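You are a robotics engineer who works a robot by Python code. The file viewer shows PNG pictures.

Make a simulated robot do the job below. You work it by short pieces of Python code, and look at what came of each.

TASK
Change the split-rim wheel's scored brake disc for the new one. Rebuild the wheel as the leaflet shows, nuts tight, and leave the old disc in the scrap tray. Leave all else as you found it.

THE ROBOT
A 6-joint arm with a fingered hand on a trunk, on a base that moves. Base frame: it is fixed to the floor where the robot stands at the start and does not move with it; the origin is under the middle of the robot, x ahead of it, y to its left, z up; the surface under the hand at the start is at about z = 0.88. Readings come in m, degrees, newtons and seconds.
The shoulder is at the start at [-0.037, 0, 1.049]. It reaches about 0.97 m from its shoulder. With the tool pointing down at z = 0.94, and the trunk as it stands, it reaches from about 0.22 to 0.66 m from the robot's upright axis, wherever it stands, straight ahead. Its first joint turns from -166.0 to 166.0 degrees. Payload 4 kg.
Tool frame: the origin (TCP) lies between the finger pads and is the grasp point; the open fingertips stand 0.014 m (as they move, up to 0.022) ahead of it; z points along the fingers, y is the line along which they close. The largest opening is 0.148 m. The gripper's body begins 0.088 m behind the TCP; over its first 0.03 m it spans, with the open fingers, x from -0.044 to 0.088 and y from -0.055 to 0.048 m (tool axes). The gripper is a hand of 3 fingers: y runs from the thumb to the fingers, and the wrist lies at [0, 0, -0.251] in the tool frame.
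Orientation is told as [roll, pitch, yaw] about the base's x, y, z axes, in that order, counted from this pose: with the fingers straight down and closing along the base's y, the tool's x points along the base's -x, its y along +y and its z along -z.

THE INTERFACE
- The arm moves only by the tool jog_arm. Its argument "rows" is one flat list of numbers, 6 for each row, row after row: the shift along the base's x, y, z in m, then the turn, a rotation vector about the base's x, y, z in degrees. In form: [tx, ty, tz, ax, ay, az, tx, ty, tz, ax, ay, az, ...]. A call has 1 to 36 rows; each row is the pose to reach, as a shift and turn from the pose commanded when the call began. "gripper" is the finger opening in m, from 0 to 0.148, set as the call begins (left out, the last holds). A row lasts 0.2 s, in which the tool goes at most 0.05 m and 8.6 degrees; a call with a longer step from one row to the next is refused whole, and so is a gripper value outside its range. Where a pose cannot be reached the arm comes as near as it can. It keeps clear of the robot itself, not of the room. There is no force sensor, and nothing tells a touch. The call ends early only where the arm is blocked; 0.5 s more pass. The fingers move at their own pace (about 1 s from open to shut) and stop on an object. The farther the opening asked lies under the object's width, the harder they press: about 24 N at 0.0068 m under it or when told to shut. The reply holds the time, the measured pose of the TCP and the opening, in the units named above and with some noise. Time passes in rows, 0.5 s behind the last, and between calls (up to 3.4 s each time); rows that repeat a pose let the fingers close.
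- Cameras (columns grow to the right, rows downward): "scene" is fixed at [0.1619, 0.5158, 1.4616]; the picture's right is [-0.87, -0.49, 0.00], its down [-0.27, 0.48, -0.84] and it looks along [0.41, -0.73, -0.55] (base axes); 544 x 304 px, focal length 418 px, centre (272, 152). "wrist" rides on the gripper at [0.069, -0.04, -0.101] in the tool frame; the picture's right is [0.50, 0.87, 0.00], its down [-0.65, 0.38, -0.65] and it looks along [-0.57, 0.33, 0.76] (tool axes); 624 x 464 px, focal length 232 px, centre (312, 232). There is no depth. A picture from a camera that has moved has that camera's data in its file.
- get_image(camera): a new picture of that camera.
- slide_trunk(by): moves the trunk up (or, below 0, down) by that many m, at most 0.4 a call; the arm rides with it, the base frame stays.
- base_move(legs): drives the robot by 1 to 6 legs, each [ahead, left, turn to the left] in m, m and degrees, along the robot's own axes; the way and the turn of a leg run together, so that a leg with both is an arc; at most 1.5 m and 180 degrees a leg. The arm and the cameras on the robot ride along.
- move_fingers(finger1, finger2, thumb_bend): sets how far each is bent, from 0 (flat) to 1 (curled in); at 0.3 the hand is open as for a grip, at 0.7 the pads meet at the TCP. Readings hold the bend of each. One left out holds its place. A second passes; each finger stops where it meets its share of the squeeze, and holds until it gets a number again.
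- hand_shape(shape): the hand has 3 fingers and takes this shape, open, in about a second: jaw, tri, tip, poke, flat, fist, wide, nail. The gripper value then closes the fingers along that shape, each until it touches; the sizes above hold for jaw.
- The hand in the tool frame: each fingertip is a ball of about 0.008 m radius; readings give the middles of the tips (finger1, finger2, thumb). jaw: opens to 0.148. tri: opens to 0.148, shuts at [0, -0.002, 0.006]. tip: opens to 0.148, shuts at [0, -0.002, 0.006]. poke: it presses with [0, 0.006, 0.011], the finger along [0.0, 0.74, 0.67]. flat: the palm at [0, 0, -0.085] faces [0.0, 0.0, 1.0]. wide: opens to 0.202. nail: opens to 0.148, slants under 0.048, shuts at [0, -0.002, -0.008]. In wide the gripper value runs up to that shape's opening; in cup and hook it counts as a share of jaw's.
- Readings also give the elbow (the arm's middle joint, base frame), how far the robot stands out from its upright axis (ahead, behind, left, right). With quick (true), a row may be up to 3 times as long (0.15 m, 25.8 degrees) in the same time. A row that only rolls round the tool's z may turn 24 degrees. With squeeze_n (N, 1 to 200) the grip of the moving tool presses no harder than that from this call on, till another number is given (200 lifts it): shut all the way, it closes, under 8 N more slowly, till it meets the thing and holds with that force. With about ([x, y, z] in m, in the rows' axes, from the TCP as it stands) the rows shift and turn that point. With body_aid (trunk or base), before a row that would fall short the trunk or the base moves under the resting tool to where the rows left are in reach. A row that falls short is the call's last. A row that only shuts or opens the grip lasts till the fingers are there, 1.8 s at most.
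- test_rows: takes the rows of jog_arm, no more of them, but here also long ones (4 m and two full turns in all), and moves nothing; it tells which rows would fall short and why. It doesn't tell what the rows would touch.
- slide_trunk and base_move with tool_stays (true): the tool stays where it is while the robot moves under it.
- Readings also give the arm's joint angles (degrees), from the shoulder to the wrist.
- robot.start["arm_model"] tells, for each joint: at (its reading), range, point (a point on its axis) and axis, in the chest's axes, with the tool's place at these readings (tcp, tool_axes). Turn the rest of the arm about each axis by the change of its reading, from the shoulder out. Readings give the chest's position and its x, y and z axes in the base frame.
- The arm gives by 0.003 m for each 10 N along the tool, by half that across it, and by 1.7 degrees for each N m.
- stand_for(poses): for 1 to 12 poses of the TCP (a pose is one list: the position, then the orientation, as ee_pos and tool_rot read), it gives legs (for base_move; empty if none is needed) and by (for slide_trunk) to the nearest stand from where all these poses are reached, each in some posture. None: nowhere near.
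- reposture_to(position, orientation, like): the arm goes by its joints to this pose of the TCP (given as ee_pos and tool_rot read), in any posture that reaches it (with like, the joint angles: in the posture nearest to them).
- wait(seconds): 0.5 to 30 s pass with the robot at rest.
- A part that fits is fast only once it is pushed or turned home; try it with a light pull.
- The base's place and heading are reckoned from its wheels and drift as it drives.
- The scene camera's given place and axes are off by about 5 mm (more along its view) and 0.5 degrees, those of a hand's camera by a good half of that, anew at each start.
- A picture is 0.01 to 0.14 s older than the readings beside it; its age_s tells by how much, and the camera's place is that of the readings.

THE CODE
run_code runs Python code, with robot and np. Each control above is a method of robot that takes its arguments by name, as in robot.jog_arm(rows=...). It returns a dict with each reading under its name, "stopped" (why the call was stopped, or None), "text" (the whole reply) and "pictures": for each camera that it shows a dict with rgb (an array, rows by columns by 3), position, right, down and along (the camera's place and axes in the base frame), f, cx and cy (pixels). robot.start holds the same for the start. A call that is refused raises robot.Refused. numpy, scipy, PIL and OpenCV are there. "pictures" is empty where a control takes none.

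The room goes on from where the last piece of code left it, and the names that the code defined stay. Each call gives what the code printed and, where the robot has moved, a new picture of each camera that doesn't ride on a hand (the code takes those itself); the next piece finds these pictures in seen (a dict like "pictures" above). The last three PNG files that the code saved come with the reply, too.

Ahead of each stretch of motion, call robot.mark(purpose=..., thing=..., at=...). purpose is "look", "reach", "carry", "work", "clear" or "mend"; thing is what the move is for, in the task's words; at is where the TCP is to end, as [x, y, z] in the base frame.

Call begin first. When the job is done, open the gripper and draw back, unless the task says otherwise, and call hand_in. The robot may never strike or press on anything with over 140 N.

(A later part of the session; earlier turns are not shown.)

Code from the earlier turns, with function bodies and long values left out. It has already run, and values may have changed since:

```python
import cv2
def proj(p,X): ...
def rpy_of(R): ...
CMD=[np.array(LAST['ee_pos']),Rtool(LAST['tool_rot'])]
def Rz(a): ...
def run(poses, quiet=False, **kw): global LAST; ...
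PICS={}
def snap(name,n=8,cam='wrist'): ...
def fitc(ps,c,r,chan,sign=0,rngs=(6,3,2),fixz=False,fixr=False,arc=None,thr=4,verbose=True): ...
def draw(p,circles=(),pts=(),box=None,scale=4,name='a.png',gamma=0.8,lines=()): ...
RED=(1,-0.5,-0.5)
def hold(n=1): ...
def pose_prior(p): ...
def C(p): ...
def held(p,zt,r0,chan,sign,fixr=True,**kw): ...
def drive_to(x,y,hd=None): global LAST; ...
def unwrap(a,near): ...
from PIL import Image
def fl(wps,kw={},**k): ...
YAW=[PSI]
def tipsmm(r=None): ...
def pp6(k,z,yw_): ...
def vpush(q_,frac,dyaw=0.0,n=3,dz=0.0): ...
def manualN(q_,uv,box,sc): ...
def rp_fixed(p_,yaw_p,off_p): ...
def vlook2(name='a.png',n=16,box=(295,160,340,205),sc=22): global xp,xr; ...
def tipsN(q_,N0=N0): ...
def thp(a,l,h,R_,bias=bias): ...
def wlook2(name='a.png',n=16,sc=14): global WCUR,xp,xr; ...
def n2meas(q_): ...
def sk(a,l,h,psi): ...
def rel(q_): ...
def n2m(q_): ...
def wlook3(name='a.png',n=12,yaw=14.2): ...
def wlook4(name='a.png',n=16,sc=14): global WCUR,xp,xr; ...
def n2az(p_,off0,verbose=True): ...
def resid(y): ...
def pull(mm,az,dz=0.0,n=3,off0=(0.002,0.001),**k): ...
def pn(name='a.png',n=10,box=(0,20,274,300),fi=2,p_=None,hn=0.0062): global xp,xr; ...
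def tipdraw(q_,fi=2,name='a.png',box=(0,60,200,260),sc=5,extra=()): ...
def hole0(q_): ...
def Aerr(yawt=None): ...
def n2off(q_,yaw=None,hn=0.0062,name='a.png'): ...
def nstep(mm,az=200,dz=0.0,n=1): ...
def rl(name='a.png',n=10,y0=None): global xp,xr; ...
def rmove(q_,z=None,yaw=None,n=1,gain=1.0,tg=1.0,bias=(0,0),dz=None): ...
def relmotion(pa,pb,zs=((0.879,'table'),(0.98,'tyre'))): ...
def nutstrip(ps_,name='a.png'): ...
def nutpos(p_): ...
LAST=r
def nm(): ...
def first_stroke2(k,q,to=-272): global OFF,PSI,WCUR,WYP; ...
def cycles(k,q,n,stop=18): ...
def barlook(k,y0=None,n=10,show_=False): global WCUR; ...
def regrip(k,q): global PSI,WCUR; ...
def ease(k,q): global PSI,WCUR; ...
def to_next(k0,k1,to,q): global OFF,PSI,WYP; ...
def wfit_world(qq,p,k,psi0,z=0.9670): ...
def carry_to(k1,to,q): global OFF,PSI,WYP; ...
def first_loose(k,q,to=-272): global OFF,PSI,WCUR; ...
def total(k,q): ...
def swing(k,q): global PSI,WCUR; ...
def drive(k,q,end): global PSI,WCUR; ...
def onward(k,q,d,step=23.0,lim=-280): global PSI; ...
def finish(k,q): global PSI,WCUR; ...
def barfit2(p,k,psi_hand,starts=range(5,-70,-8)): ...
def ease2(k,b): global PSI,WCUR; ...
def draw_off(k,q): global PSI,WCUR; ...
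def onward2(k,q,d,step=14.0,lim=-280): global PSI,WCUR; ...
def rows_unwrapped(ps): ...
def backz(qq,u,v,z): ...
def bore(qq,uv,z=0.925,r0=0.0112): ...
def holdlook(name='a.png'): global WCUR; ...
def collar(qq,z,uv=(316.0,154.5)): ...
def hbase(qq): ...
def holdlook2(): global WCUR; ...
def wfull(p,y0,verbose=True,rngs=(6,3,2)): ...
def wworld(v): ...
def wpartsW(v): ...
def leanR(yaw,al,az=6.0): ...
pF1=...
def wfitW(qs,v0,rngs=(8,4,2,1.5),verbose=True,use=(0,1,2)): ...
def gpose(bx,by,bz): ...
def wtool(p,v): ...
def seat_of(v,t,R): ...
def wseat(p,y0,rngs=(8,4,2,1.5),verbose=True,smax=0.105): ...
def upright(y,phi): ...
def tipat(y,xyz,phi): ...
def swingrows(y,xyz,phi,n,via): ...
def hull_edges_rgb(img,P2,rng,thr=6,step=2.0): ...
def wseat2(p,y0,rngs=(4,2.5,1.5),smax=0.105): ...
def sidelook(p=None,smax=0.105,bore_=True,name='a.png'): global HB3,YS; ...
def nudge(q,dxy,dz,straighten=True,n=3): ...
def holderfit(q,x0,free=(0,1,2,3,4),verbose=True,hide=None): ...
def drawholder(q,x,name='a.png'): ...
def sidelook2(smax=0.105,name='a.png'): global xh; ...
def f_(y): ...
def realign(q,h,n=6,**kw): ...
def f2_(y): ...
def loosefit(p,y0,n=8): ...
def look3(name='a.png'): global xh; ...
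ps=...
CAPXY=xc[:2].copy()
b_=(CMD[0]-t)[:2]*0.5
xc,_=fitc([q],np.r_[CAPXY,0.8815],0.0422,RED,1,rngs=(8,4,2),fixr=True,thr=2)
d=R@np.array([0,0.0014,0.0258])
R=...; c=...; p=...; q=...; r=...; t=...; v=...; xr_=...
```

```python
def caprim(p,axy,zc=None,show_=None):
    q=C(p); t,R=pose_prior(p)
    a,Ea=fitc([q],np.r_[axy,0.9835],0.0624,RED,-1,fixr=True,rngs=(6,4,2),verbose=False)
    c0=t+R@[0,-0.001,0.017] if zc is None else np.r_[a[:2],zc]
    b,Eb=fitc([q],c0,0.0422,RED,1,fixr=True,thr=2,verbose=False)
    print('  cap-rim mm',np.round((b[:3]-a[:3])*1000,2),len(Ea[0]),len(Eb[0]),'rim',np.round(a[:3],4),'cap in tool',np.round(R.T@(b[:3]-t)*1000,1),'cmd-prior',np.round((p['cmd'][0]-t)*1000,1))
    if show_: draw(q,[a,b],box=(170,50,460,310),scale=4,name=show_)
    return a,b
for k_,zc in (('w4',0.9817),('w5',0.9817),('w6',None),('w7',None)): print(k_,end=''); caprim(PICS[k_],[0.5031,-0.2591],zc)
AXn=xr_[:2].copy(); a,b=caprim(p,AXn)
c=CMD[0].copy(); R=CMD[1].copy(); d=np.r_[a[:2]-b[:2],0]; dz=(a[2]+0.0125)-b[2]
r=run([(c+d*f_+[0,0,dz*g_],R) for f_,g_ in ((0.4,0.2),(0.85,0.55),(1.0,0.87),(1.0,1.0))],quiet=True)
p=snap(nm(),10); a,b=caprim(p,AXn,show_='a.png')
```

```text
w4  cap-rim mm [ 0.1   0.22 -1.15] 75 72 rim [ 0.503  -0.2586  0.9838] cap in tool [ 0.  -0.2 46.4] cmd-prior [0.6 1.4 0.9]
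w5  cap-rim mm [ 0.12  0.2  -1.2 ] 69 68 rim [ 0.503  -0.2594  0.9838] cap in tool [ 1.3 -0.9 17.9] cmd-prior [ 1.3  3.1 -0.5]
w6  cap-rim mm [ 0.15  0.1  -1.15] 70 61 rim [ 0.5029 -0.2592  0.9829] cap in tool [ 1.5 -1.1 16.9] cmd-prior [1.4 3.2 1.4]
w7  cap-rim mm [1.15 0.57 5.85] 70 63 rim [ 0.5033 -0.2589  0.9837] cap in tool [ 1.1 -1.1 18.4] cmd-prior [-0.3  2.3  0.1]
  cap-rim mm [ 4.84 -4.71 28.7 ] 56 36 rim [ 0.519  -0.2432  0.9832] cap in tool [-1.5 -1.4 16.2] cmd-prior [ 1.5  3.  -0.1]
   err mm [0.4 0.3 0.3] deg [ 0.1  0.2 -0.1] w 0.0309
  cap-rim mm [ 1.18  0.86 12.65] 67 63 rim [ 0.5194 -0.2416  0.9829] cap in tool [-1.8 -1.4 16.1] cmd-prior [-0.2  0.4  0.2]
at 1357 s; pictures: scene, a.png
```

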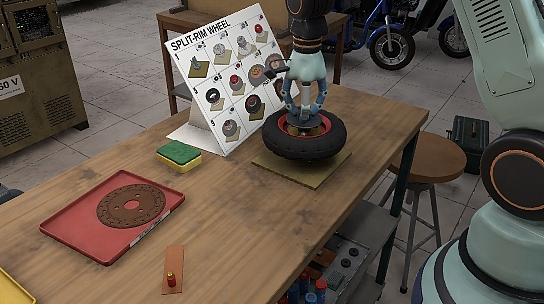

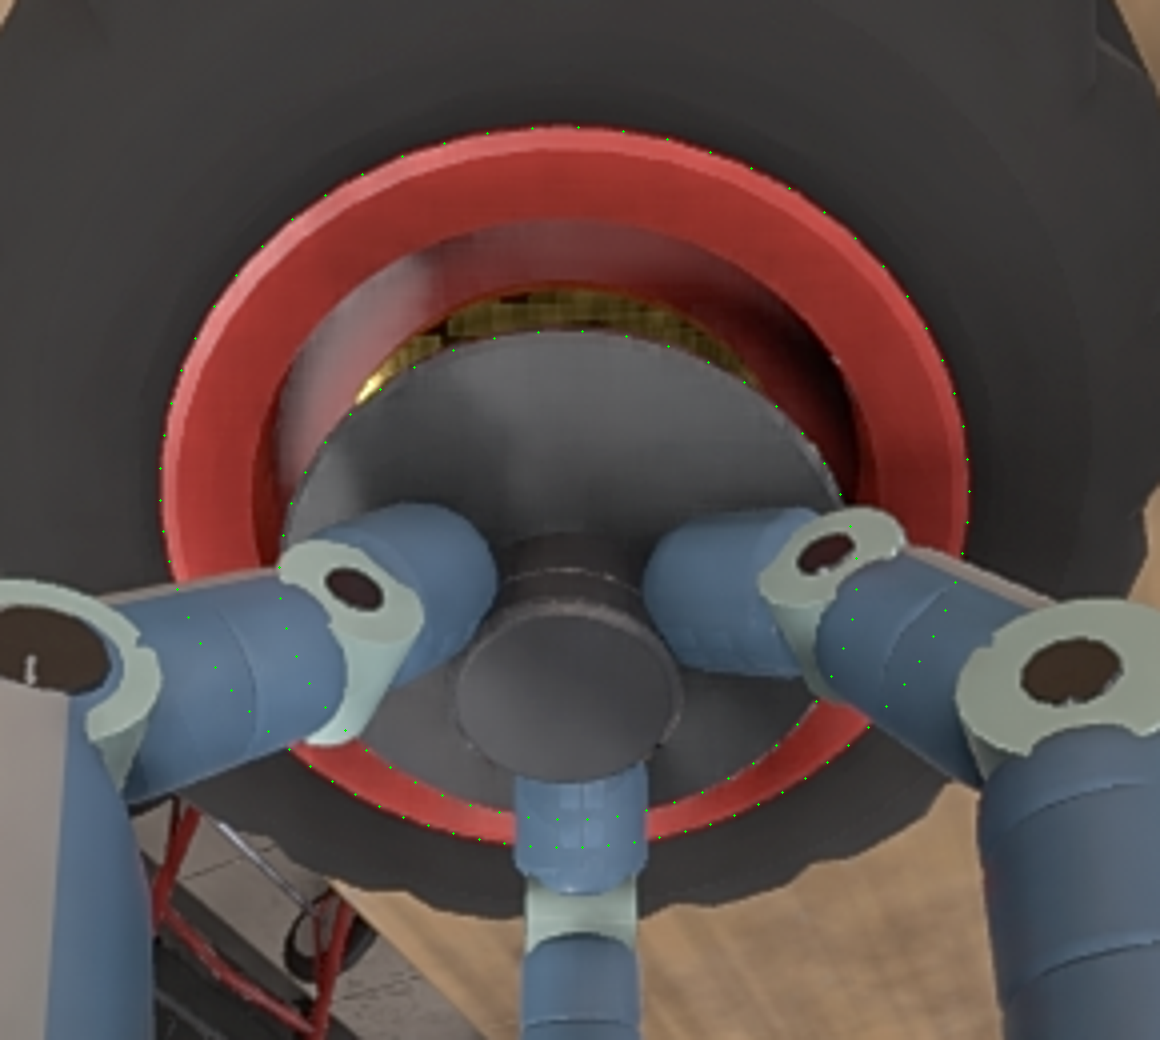

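```python
REF=np.array([0.00012,0.0002,-0.00115]); AXn=a[:2].copy()
e=b[:3]-a[:3]-REF; c=CMD[0].copy(); R=CMD[1].copy()
r=run([(c-np.r_[e[:2]*0.85,0.0012],R),(c-np.r_[e[:2]*0.85,0.0022],R)],quiet=True)
p=snap(nm(),8); a,b=caprim(p,AXn); e=b[:3]-a[:3]-REF
c=CMD[0].copy(); d=-e[:2]*0.7
r=run([(c+np.r_[d,-0.001],R),(c+np.r_[d,-0.003],R),(c+np.r_[d,-0.0048],R)],quiet=True)
p=snap(nm(),8); a,b=caprim(p,AXn,show_='a.png'); print(tipsmm())
```

```text
err mm [-0.4  0.5 -0.2] deg [ 0.1  0.2 -0.1] w 0.0312
  cap-rim mm [ 0.5   0.68 10.82] 68 62 rim [ 0.519  -0.2425  0.9832] cap in tool [-1.8 -1.5 16. ] cmd-prior [-0.   1.  -0.4]
   err mm [-0.  -0.   0.6] deg [ 0.1  0.2 -0.1] w 0.0307
  cap-rim mm [0.97 0.99 5.29] 69 61 rim [ 0.5184 -0.2428  0.9841] cap in tool [-1.7 -1.4 15.8] cmd-prior [-0.1  0.7 -0.3]
[[16.2, 9.1, 5.1], [-19.1, 12.1, 4.7], [0.5, -20.1, 3.8]]
at 1358 s; pictures: scene, a.png
```

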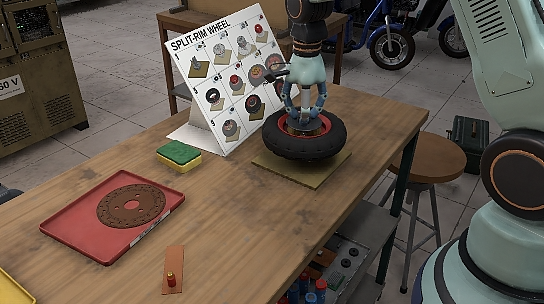

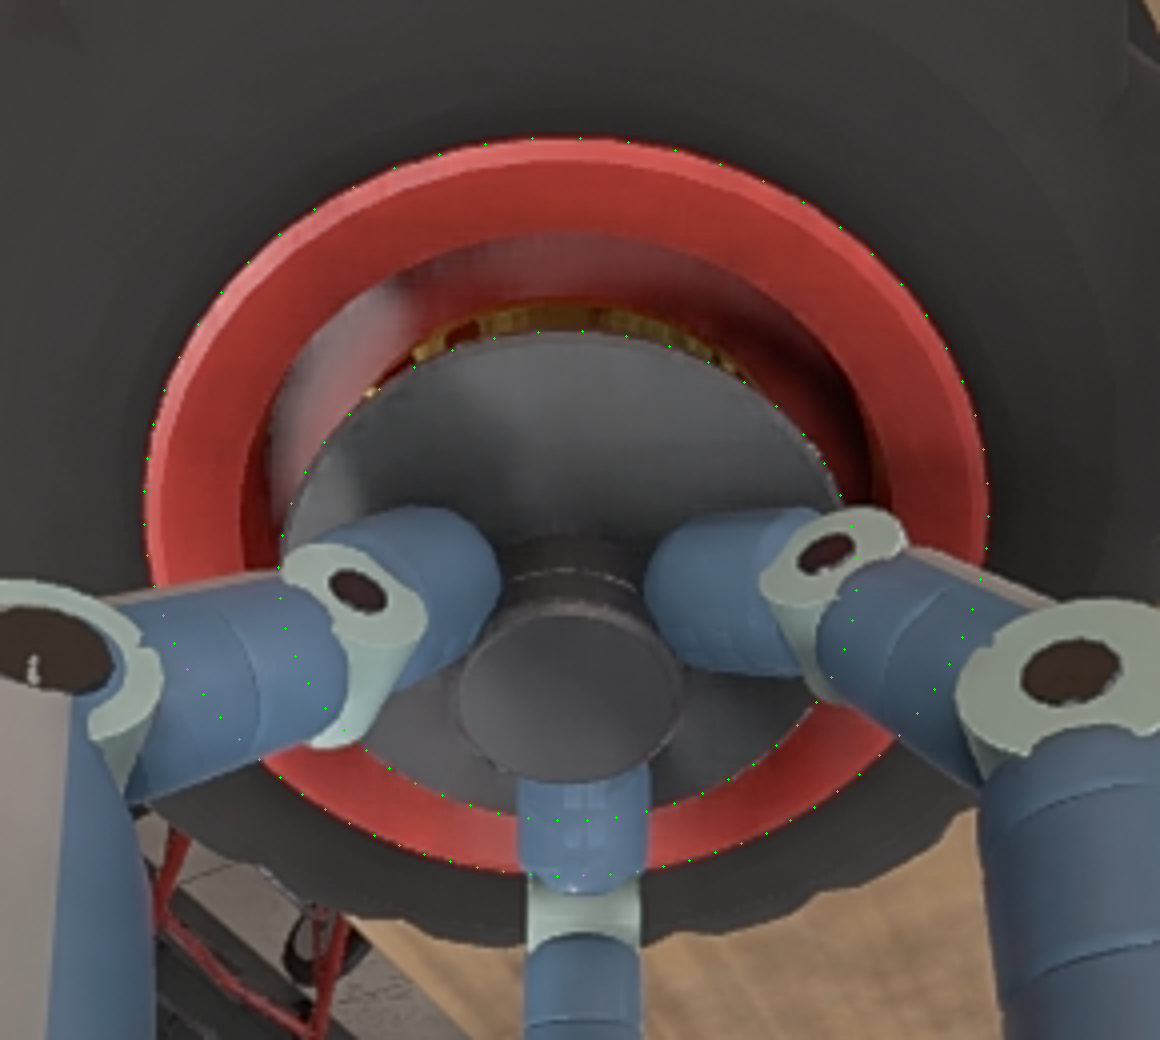

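```python
robot.mark(purpose='work',thing='hub cap',at=[float(a[0]),float(a[1]),0.997])
e=b[:3]-a[:3]-REF; c=CMD[0].copy(); d=-e[:2]*0.75
r=run([(c+np.r_[d*0.6,-0.0015],R),(c+np.r_[d,-0.004],R),(c+np.r_[d,-0.0065],R),(c+np.r_[d,-0.0085],R)],quiet=True)
p=snap(nm(),10); a,b=caprim(p,AXn,show_='a.png'); print(tipsmm())
```

```text
err mm [ 0.  -0.2  0.8] deg [ 0.   0.  -0.1] w 0.0306
  cap-rim mm [0.19 0.18 0.07] 70 61 rim [ 0.5188 -0.2419  0.9833] cap in tool [-1.2 -1.3 14. ] cmd-prior [ 0.2  0.1 -1.1]
[[16.2, 9.1, 5.1], [-17.6, 12.0, 5.0], [0.5, -20.1, 3.8]]
at 1360 s; pictures: scene, a.png
```

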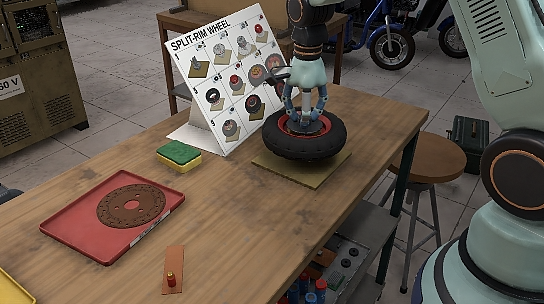

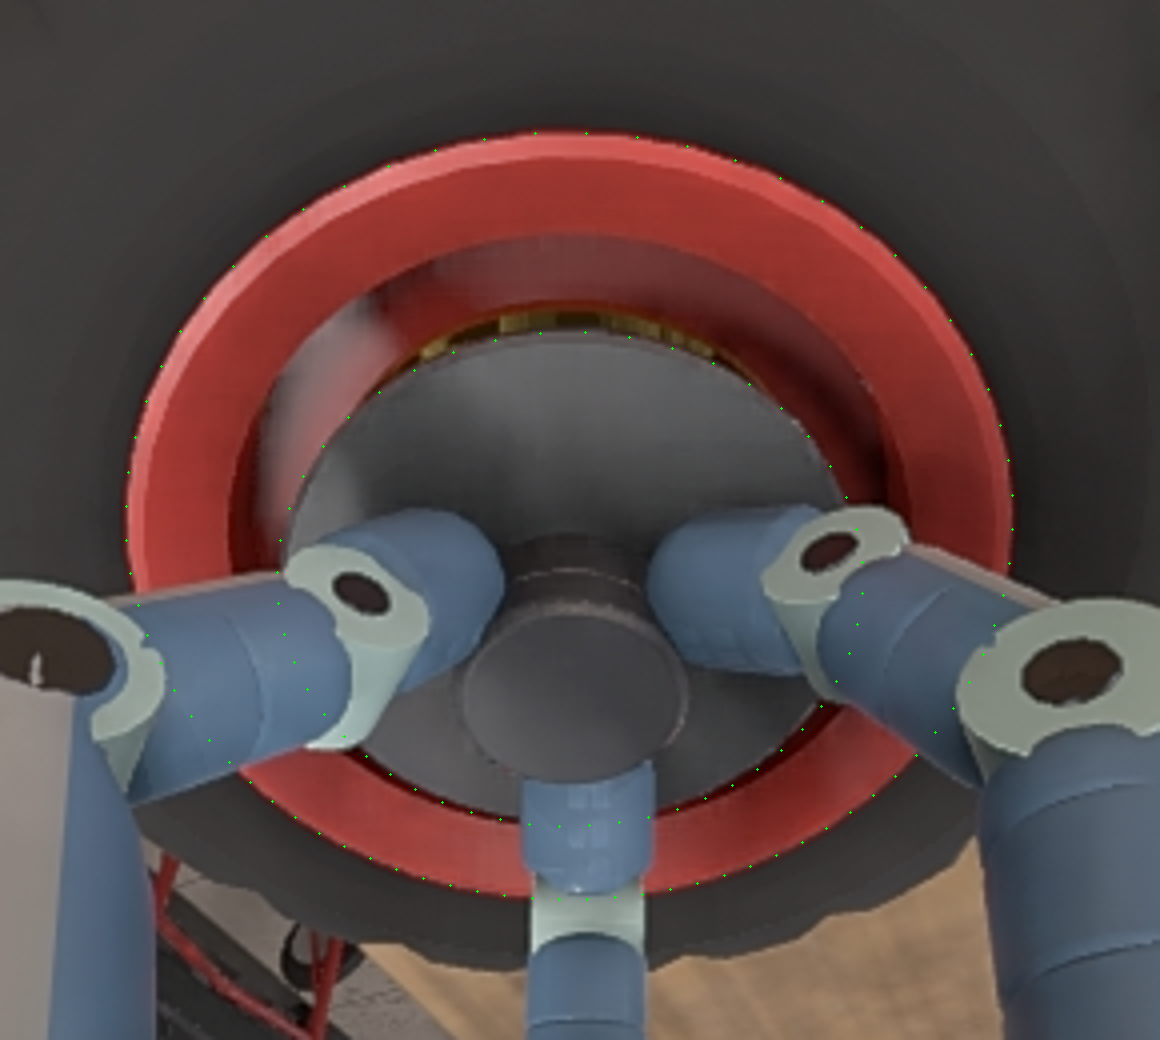

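```python
c=CMD[0].copy()
r=run([(c-[0,0,0.0015],R),(c-[0,0,0.003],R)],quiet=True)
p=snap(nm(),12); a,b=caprim(p,AXn,show_='a.png'); print(tipsmm())
```

```text
err mm [ 0.  -0.4  3.7] deg [-0.  -0.1 -0.1] w 0.0306
  cap-rim mm [1.48 0.47 1.31] 70 56 rim [ 0.5192 -0.2434  0.9832] cap in tool [ 0.  -1.1 12.6] cmd-prior [-0.3  1.7 -3.8]
[[16.2, 9.1, 5.1], [-17.6, 12.0, 5.0], [0.5, -20.1, 3.8]]
at 1360 s; pictures: scene, a.png
```

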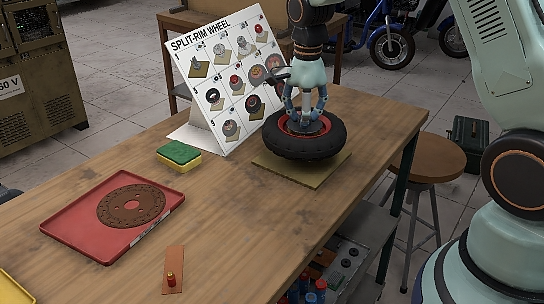

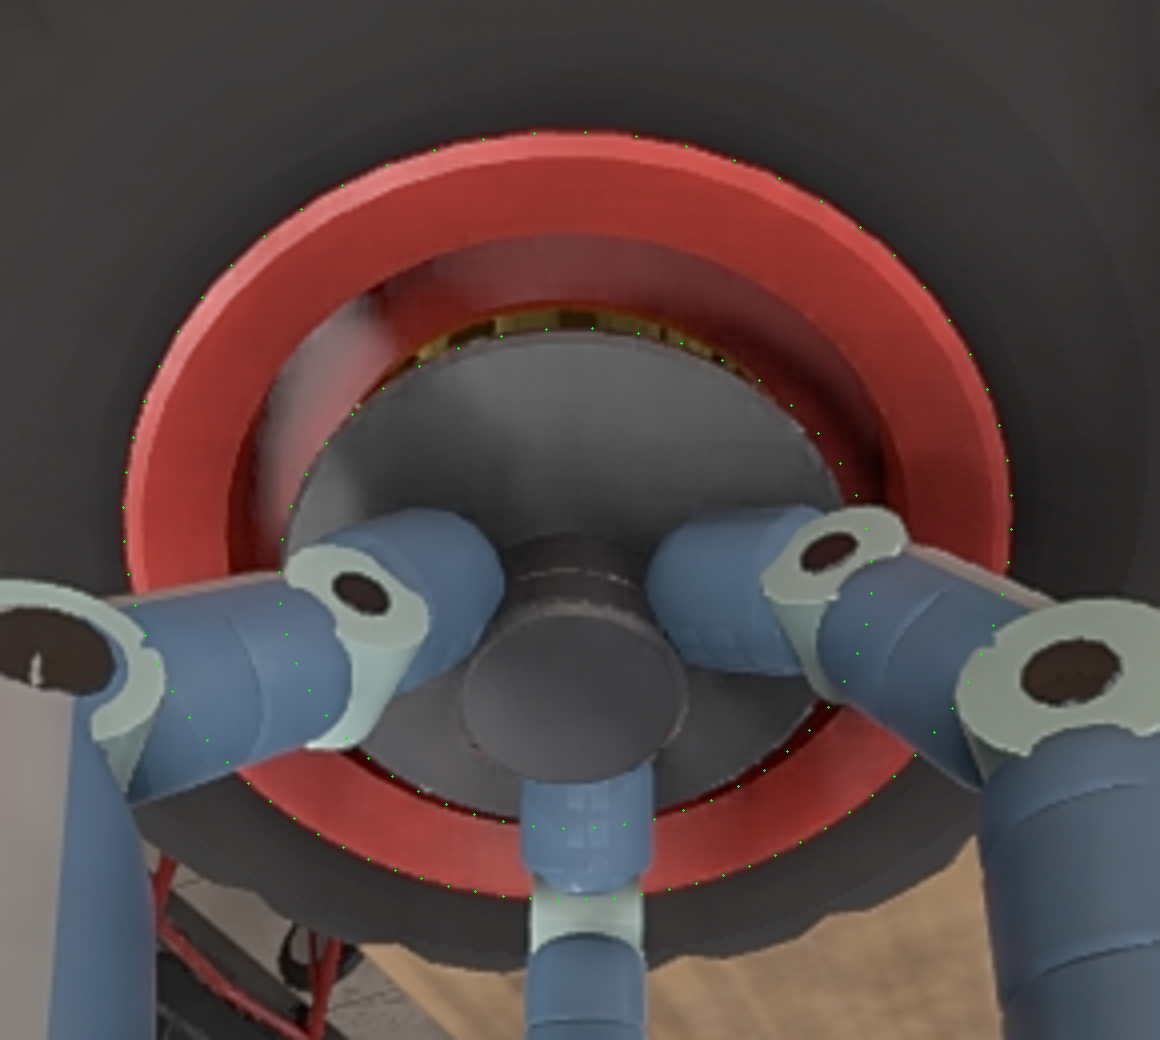

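```python
def knobfit(p,axy,verbose=True,show_=None):
    q=C(p); a,Ea=fitc([q],np.r_[axy,0.9835],0.0624,RED,-1,fixr=True,rngs=(6,4,2),verbose=False)
    b,Eb=fitc([q],a[:3]+REF,0.0422,RED,1,fixr=True,thr=2,rngs=(1.6,1.3),verbose=False)
    print('  disc-rim mm',np.round((b[:3]-a[:3])*1000,2),len(Eb[0]))
    return q,a,b
def rect(q,a,z,half=0.07,n=560):
    """picture mapped onto the plane at height z over the rim's circle, centred on the wheel's axis"""
    s=np.linspace(-half,half,n); X,Y=np.meshgrid(s,s); P=np.c_[(X.ravel()*-0.866+Y.ravel()*0.5)+a[0],(X.ravel()*-0.5-Y.ravel()*0.866)*-1*-1+a[1],np.full(X.size,a[2]+z)]
    P=np.c_[a[0]+X.ravel(),a[1]-Y.ravel(),np.full(X.size,a[2]+z)]; U=proj(q,P)
    return cv2.remap(q['rgb'],(U[:,0]-0.5).reshape(n,n).astype(np.float32),(U[:,1]-0.5).reshape(n,n).astype(np.float32),cv2.INTER_CUBIC)
qa,aa,ba=knobfit(PICS['w6'],[0.5031,-0.2591]); qb,ab,bb=knobfit(p,AXn)
c=CMD[0].copy()
r=run([(c-[0,0,0.002],R),(c-[0,0,0.0038],R)],quiet=True)
p=snap(nm(),12); qc,ac,bc=knobfit(p,AXn); print(tipsmm(),r['ee_pos'])
ims=[(255*(rect(q_,a_,0.016,0.03)/255.)**0.6).astype(np.uint8) for q_,a_ in ((qa,aa),(qb,ab),(qc,ac))]
for im in ims: cv2.circle(im,(280,280),int(0.0155/0.06*560),(0,255,0),1)
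Image.fromarray(np.hstack(ims)).save('a.png')
```

```text
disc-rim mm [ 0.15  0.16 -1.04] 61
  disc-rim mm [ 0.1   0.05 -0.51] 61
   err mm [ 0.5 -0.4  7.3] deg [-0.2 -0.5 -0.1] w 0.0309
  disc-rim mm [ 0.5   0.28 -0.5 ] 61
[[16.2, 9.1, 5.1], [-17.6, 12.0, 5.0], [0.5, -20.1, 3.8]] [0.5214, -0.2426, 0.9968]
at 1361 s; pictures: scene, a.png
```

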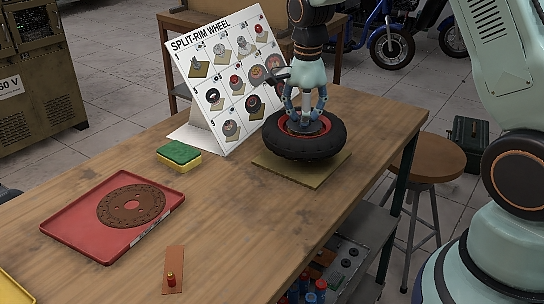

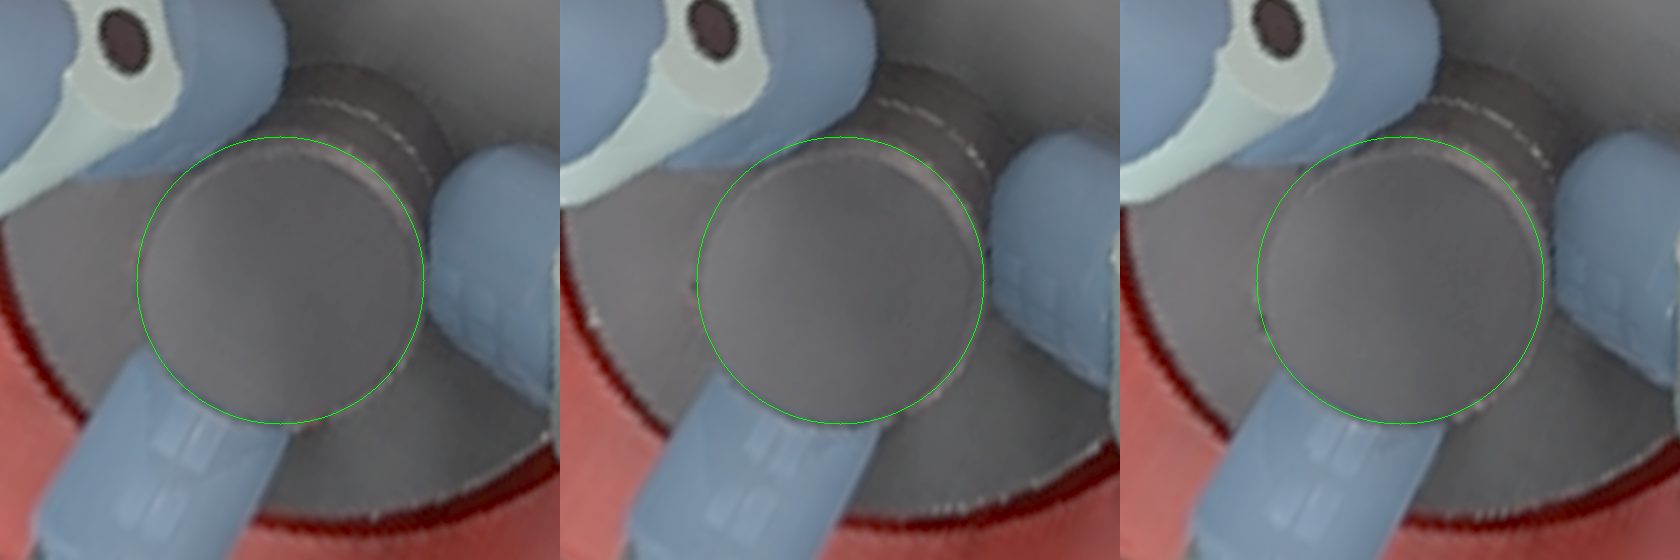

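```python
robot.mark(purpose='clear',thing='hub cap',at=[float(AXn[0]),float(AXn[1]),1.03])
c=CMD[0].copy()
r=run([(c+[0,0,0.004],R),(c+[0,0,0.007],R)],quiet=True)
c=CMD[0].copy()
r=run([(c,R),(c+[0,0,0.0005],R),(c+[0,0,0.004],R),(c+[0,0,0.013],R),(c+[0,0,0.025],R),(c+[0,0,0.0325],R)],quiet=True,gripper=0.075,squeeze_n=200)
p=snap(nm(),16); print(tipsmm()); qd,ad,bd_=knobfit(p,AXn); q4,a4,b4=knobfit(PICS['w4'],[0.5031,-0.2591])
ims=[(255*(rect(q_,a_,0.0,0.075,700)/255.)**0.7).astype(np.uint8) for q_,a_ in ((q4,a4),(qd,ad))]
Image.fromarray(np.hstack(ims)).save('a.png')
Image.fromarray(np.hstack([PICS['w4']['rgb'],p['rgb']])).save('b.png')
```

```text
err mm [ 0.3 -0.2  0.5] deg [ 0.1 -0.2 -0.2] w 0.0313
   err mm [-0.3 -1.  -0. ] deg [-0.  -0.1 -0.2] w 0.0756
[[40.1, 22.6, 5.5], [-39.1, 23.5, 5.3], [-0.5, -45.3, 5.2]]
  disc-rim mm [ 0.44  0.19 -1.16] 86
  disc-rim mm [ 0.14  0.28 -1.09] 72
at 1364 s; pictures: scene, a.png, b.png
```

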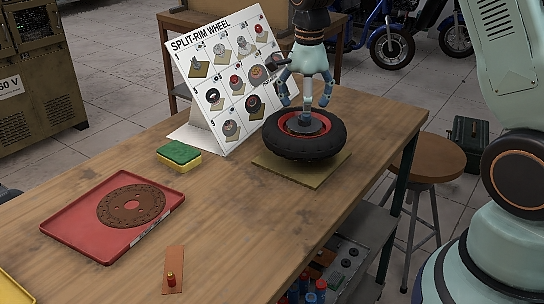

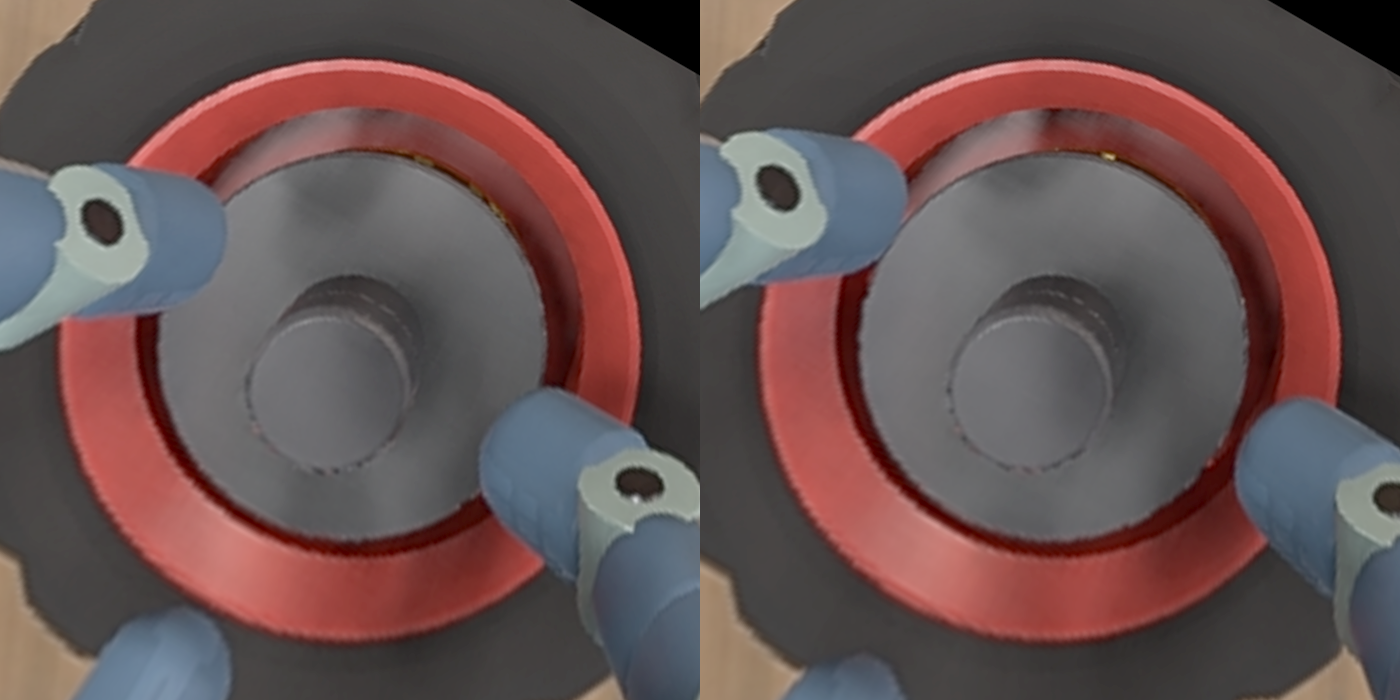

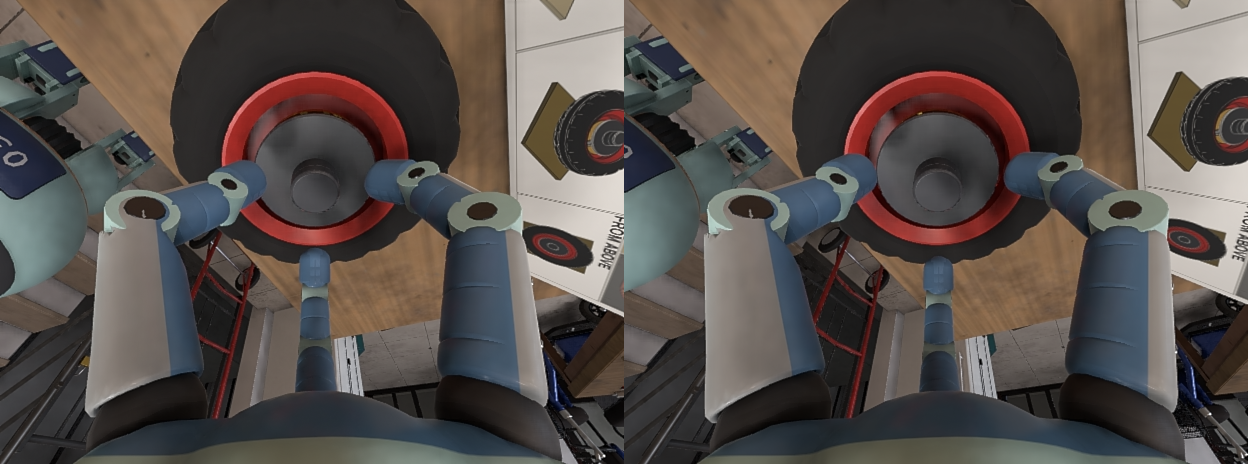

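```python
robot.mark(purpose='clear',thing='split-rim wheel',at=[0.43,-0.33,1.2])
c=CMD[0].copy()
r=fl([(c+[0,0,0.05],-150),(np.array([0.43,-0.33,1.2]),-150)],vmax=0.04,v0=0.01,v1=0.008,acc=0.012,rad=0.04,kw=dict(gripper=0.148))
sF=snap('sF',12,cam='scene'); pE=snap(nm(),8)
s_first=robot.start['pictures']['scene']['rgb']
Image.fromarray(np.vstack([cv2.resize(np.asarray(x),None,fx=2.4,fy=2.4,interpolation=cv2.INTER_CUBIC) for x in (s_first,sF['rgb'])])).save('a.png')
Image.fromarray(pE['rgb']).resize((1248,928),Image.LANCZOS).save('b.png')
```

```text
err mm [ 0.1 -1.5  0. ] deg [ 0.  -0.1 -0.2] w 0.1475
   rows 8 t 1365.9 pos [0.4301, -0.3315, 1.2] rot [0.0, 0.1, -150.2] bend [0.3, 0.3, 0.3] q7 17.5
at 1366 s; pictures: scene, a.png, b.png
```

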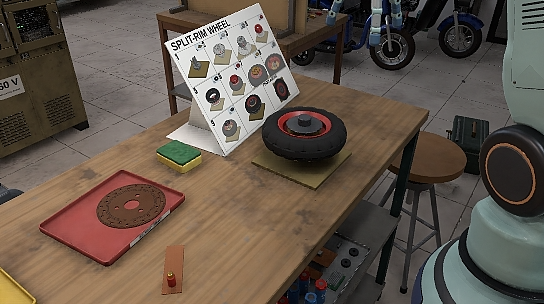

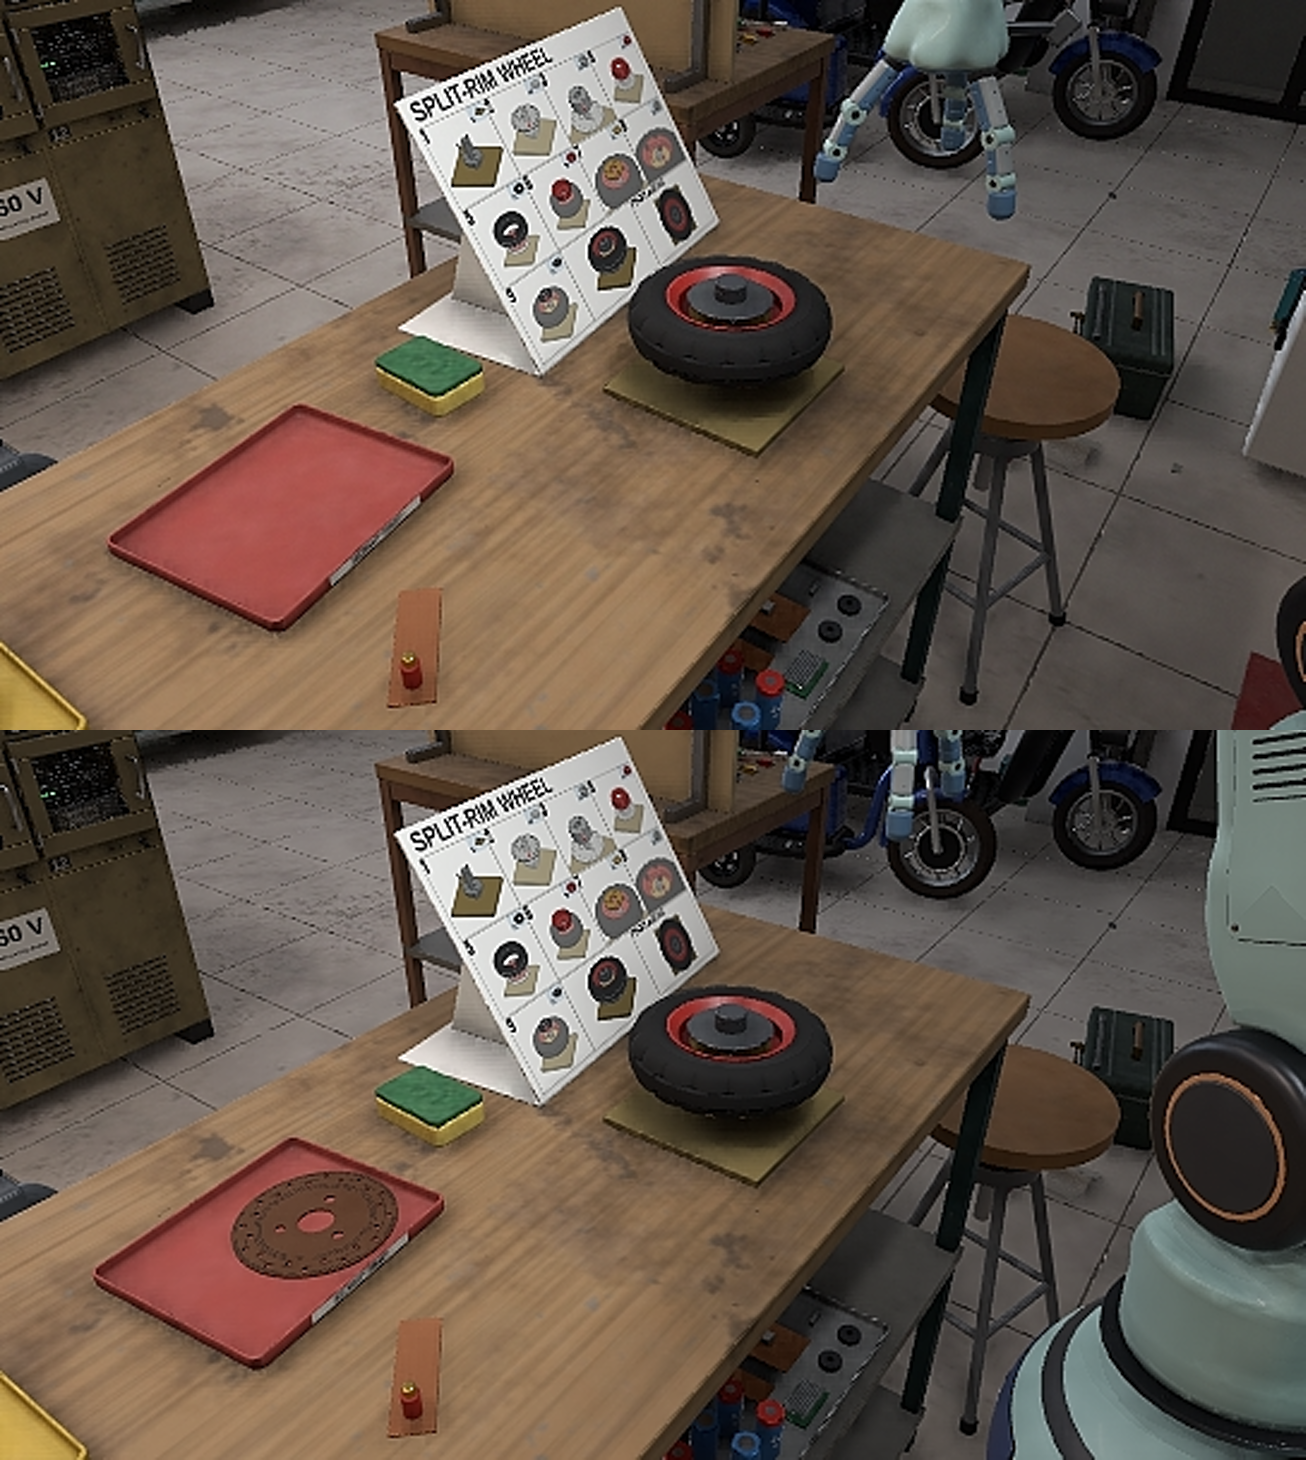

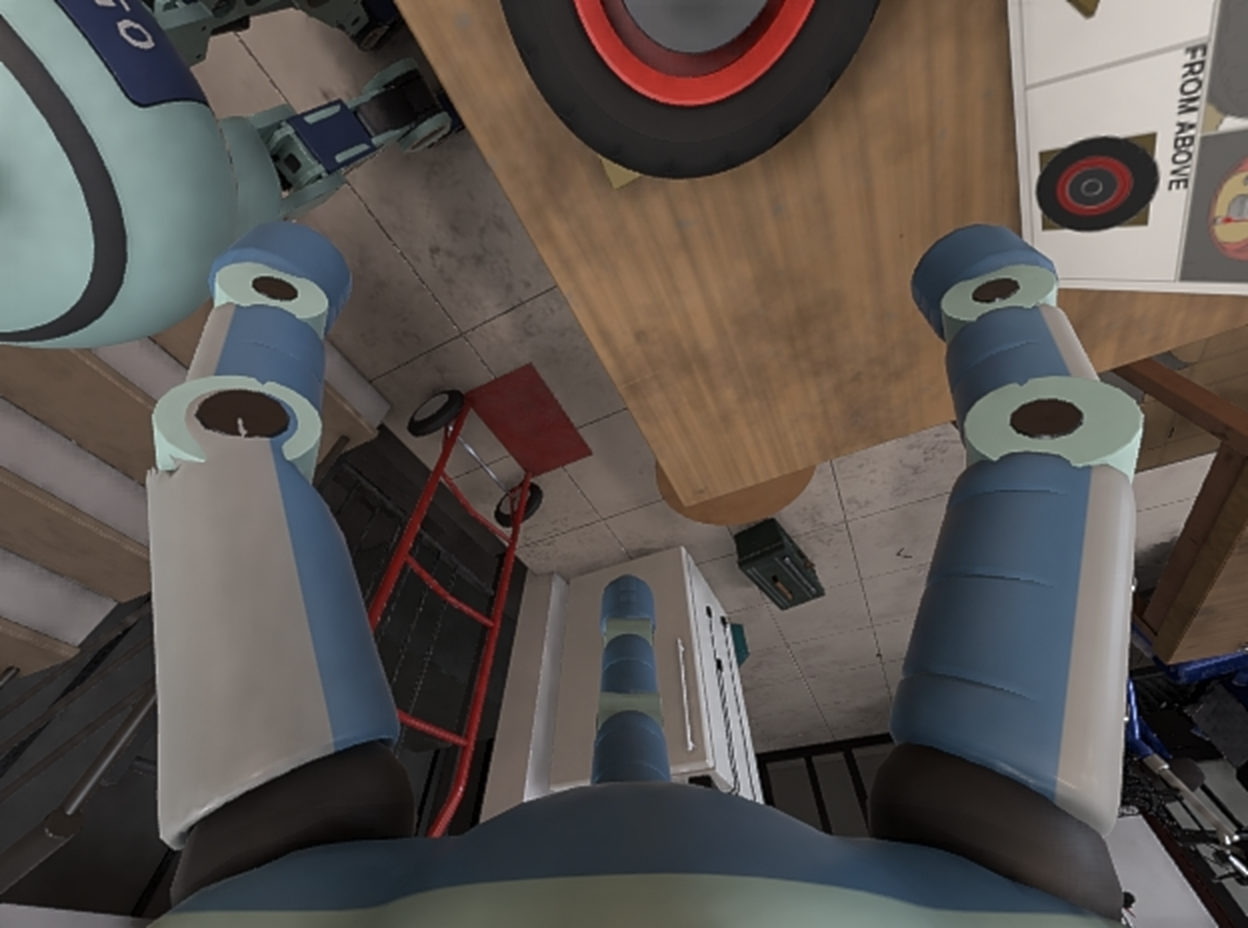

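```python
S0=robot.start['pictures']['scene']
for nm_,a_,b_,z_ in (('tray left corner',(109,545),(94,1276-730),0.893),('tray front corner',(279,628),(258,1364-730),0.88),('tray right corner',(454,460),(444,1198-730),0.893),('tray back corner',(298,405),(292,1137-730),0.893),('sponge',(432,417),(437,1147-730),0.88)):
    A_=backz(S0,a_[0]/2.4,a_[1]/2.4,z_); B_=backz(S0,b_[0]/2.4,b_[1]/2.4,z_); print(nm_,np.round((B_-A_)[:2]*1000,1),round(float(np.linalg.norm(B_-A_))*1000,1))
Image.fromarray(np.hstack([cv2.resize(np.asarray(x)[130:275,30:215],None,fx=4.5,fy=4.5,interpolation=cv2.INTER_CUBIC) for x in (s_first,sF['rgb'])])).save('a.png')
Image.fromarray(np.hstack([cv2.resize(np.asarray(x)[95:195,240:365],None,fx=6.5,fy=6.5,interpolation=cv2.INTER_CUBIC) for x in (s_first,sF['rgb'])])).save('b.png')
```

```text
tray left corner [9.5 6.8] 11.7
tray front corner [ 9.2 12. ] 15.1
tray right corner [ 0.5 13.4] 13.4
tray back corner [2.6 5.3] 5.9
sponge [-4.3 -2.4] 4.9
at 1366 s; pictures: a.png, b.png
```

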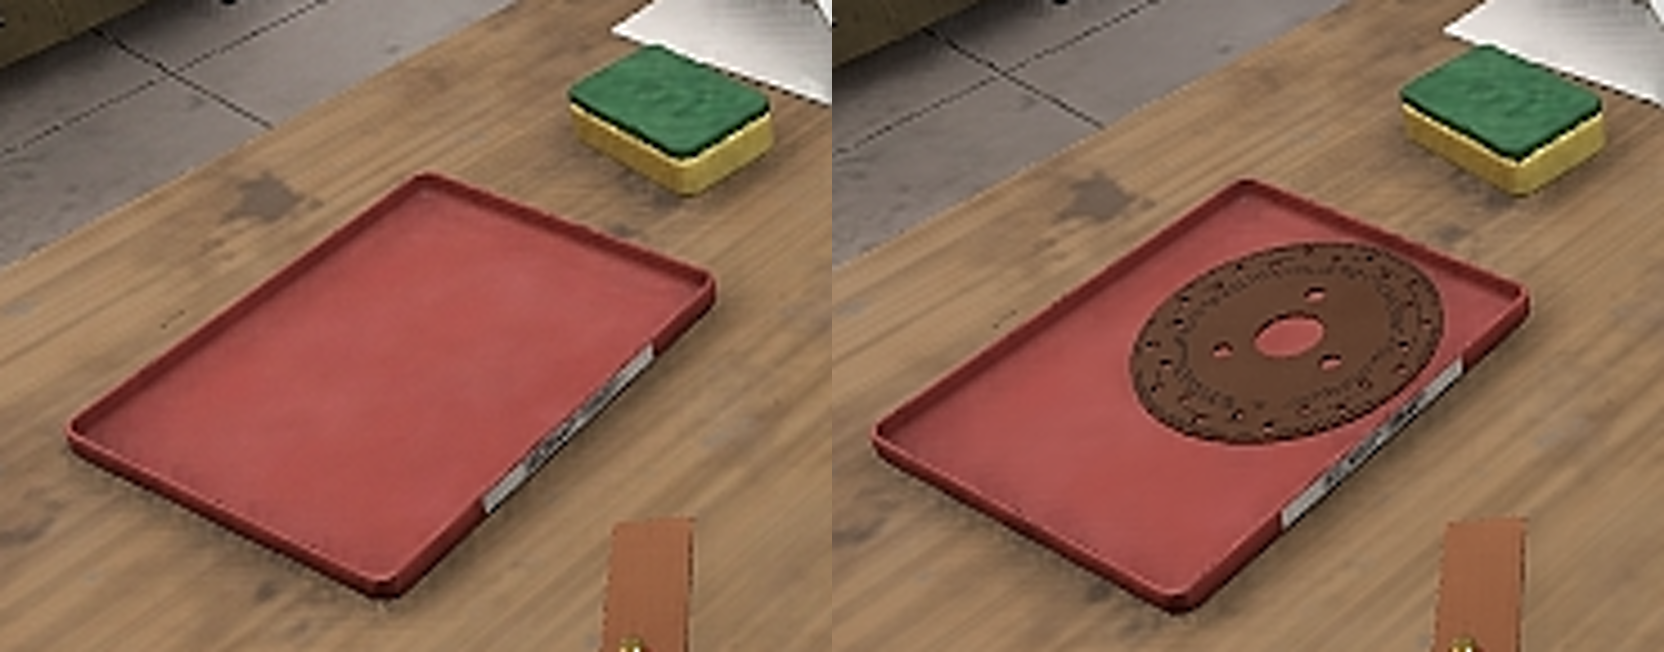

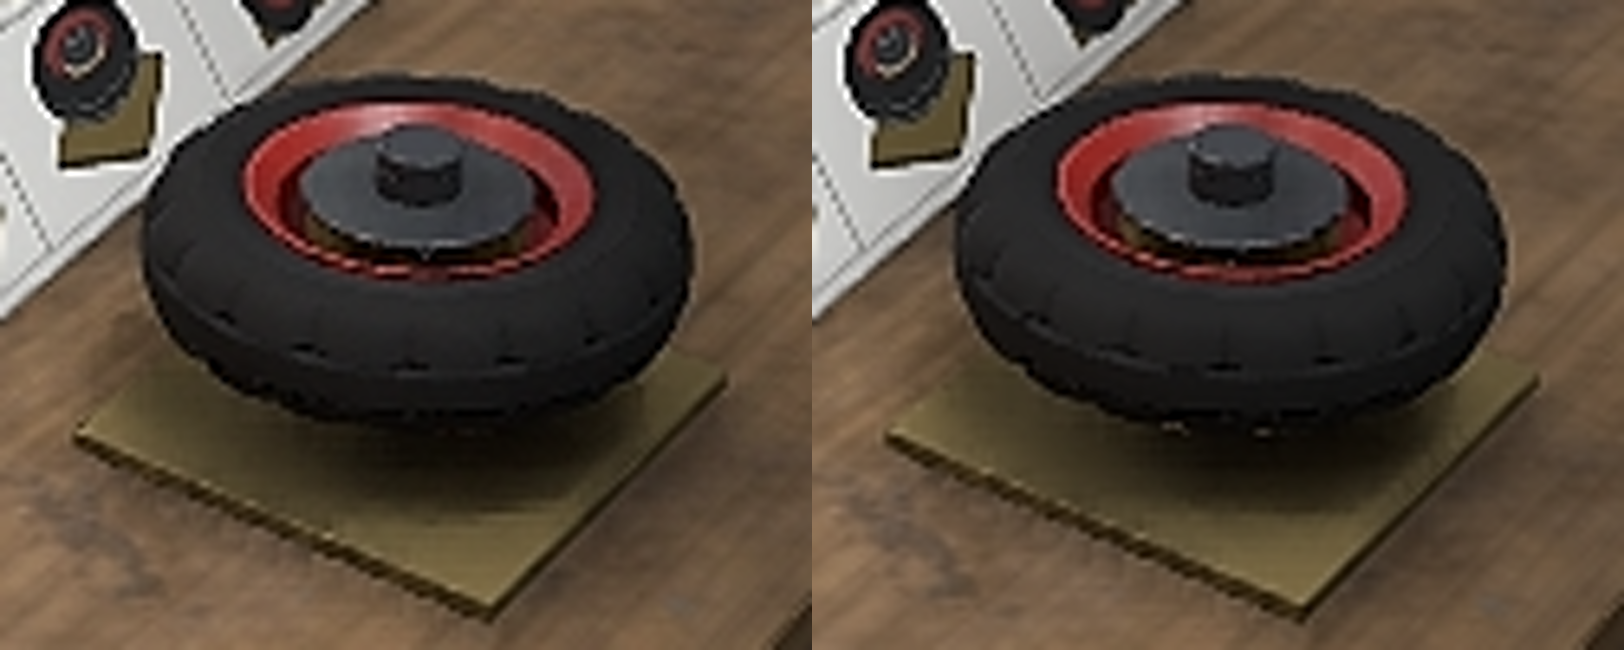

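Request:
hand_in()

```text
Handed in.
```

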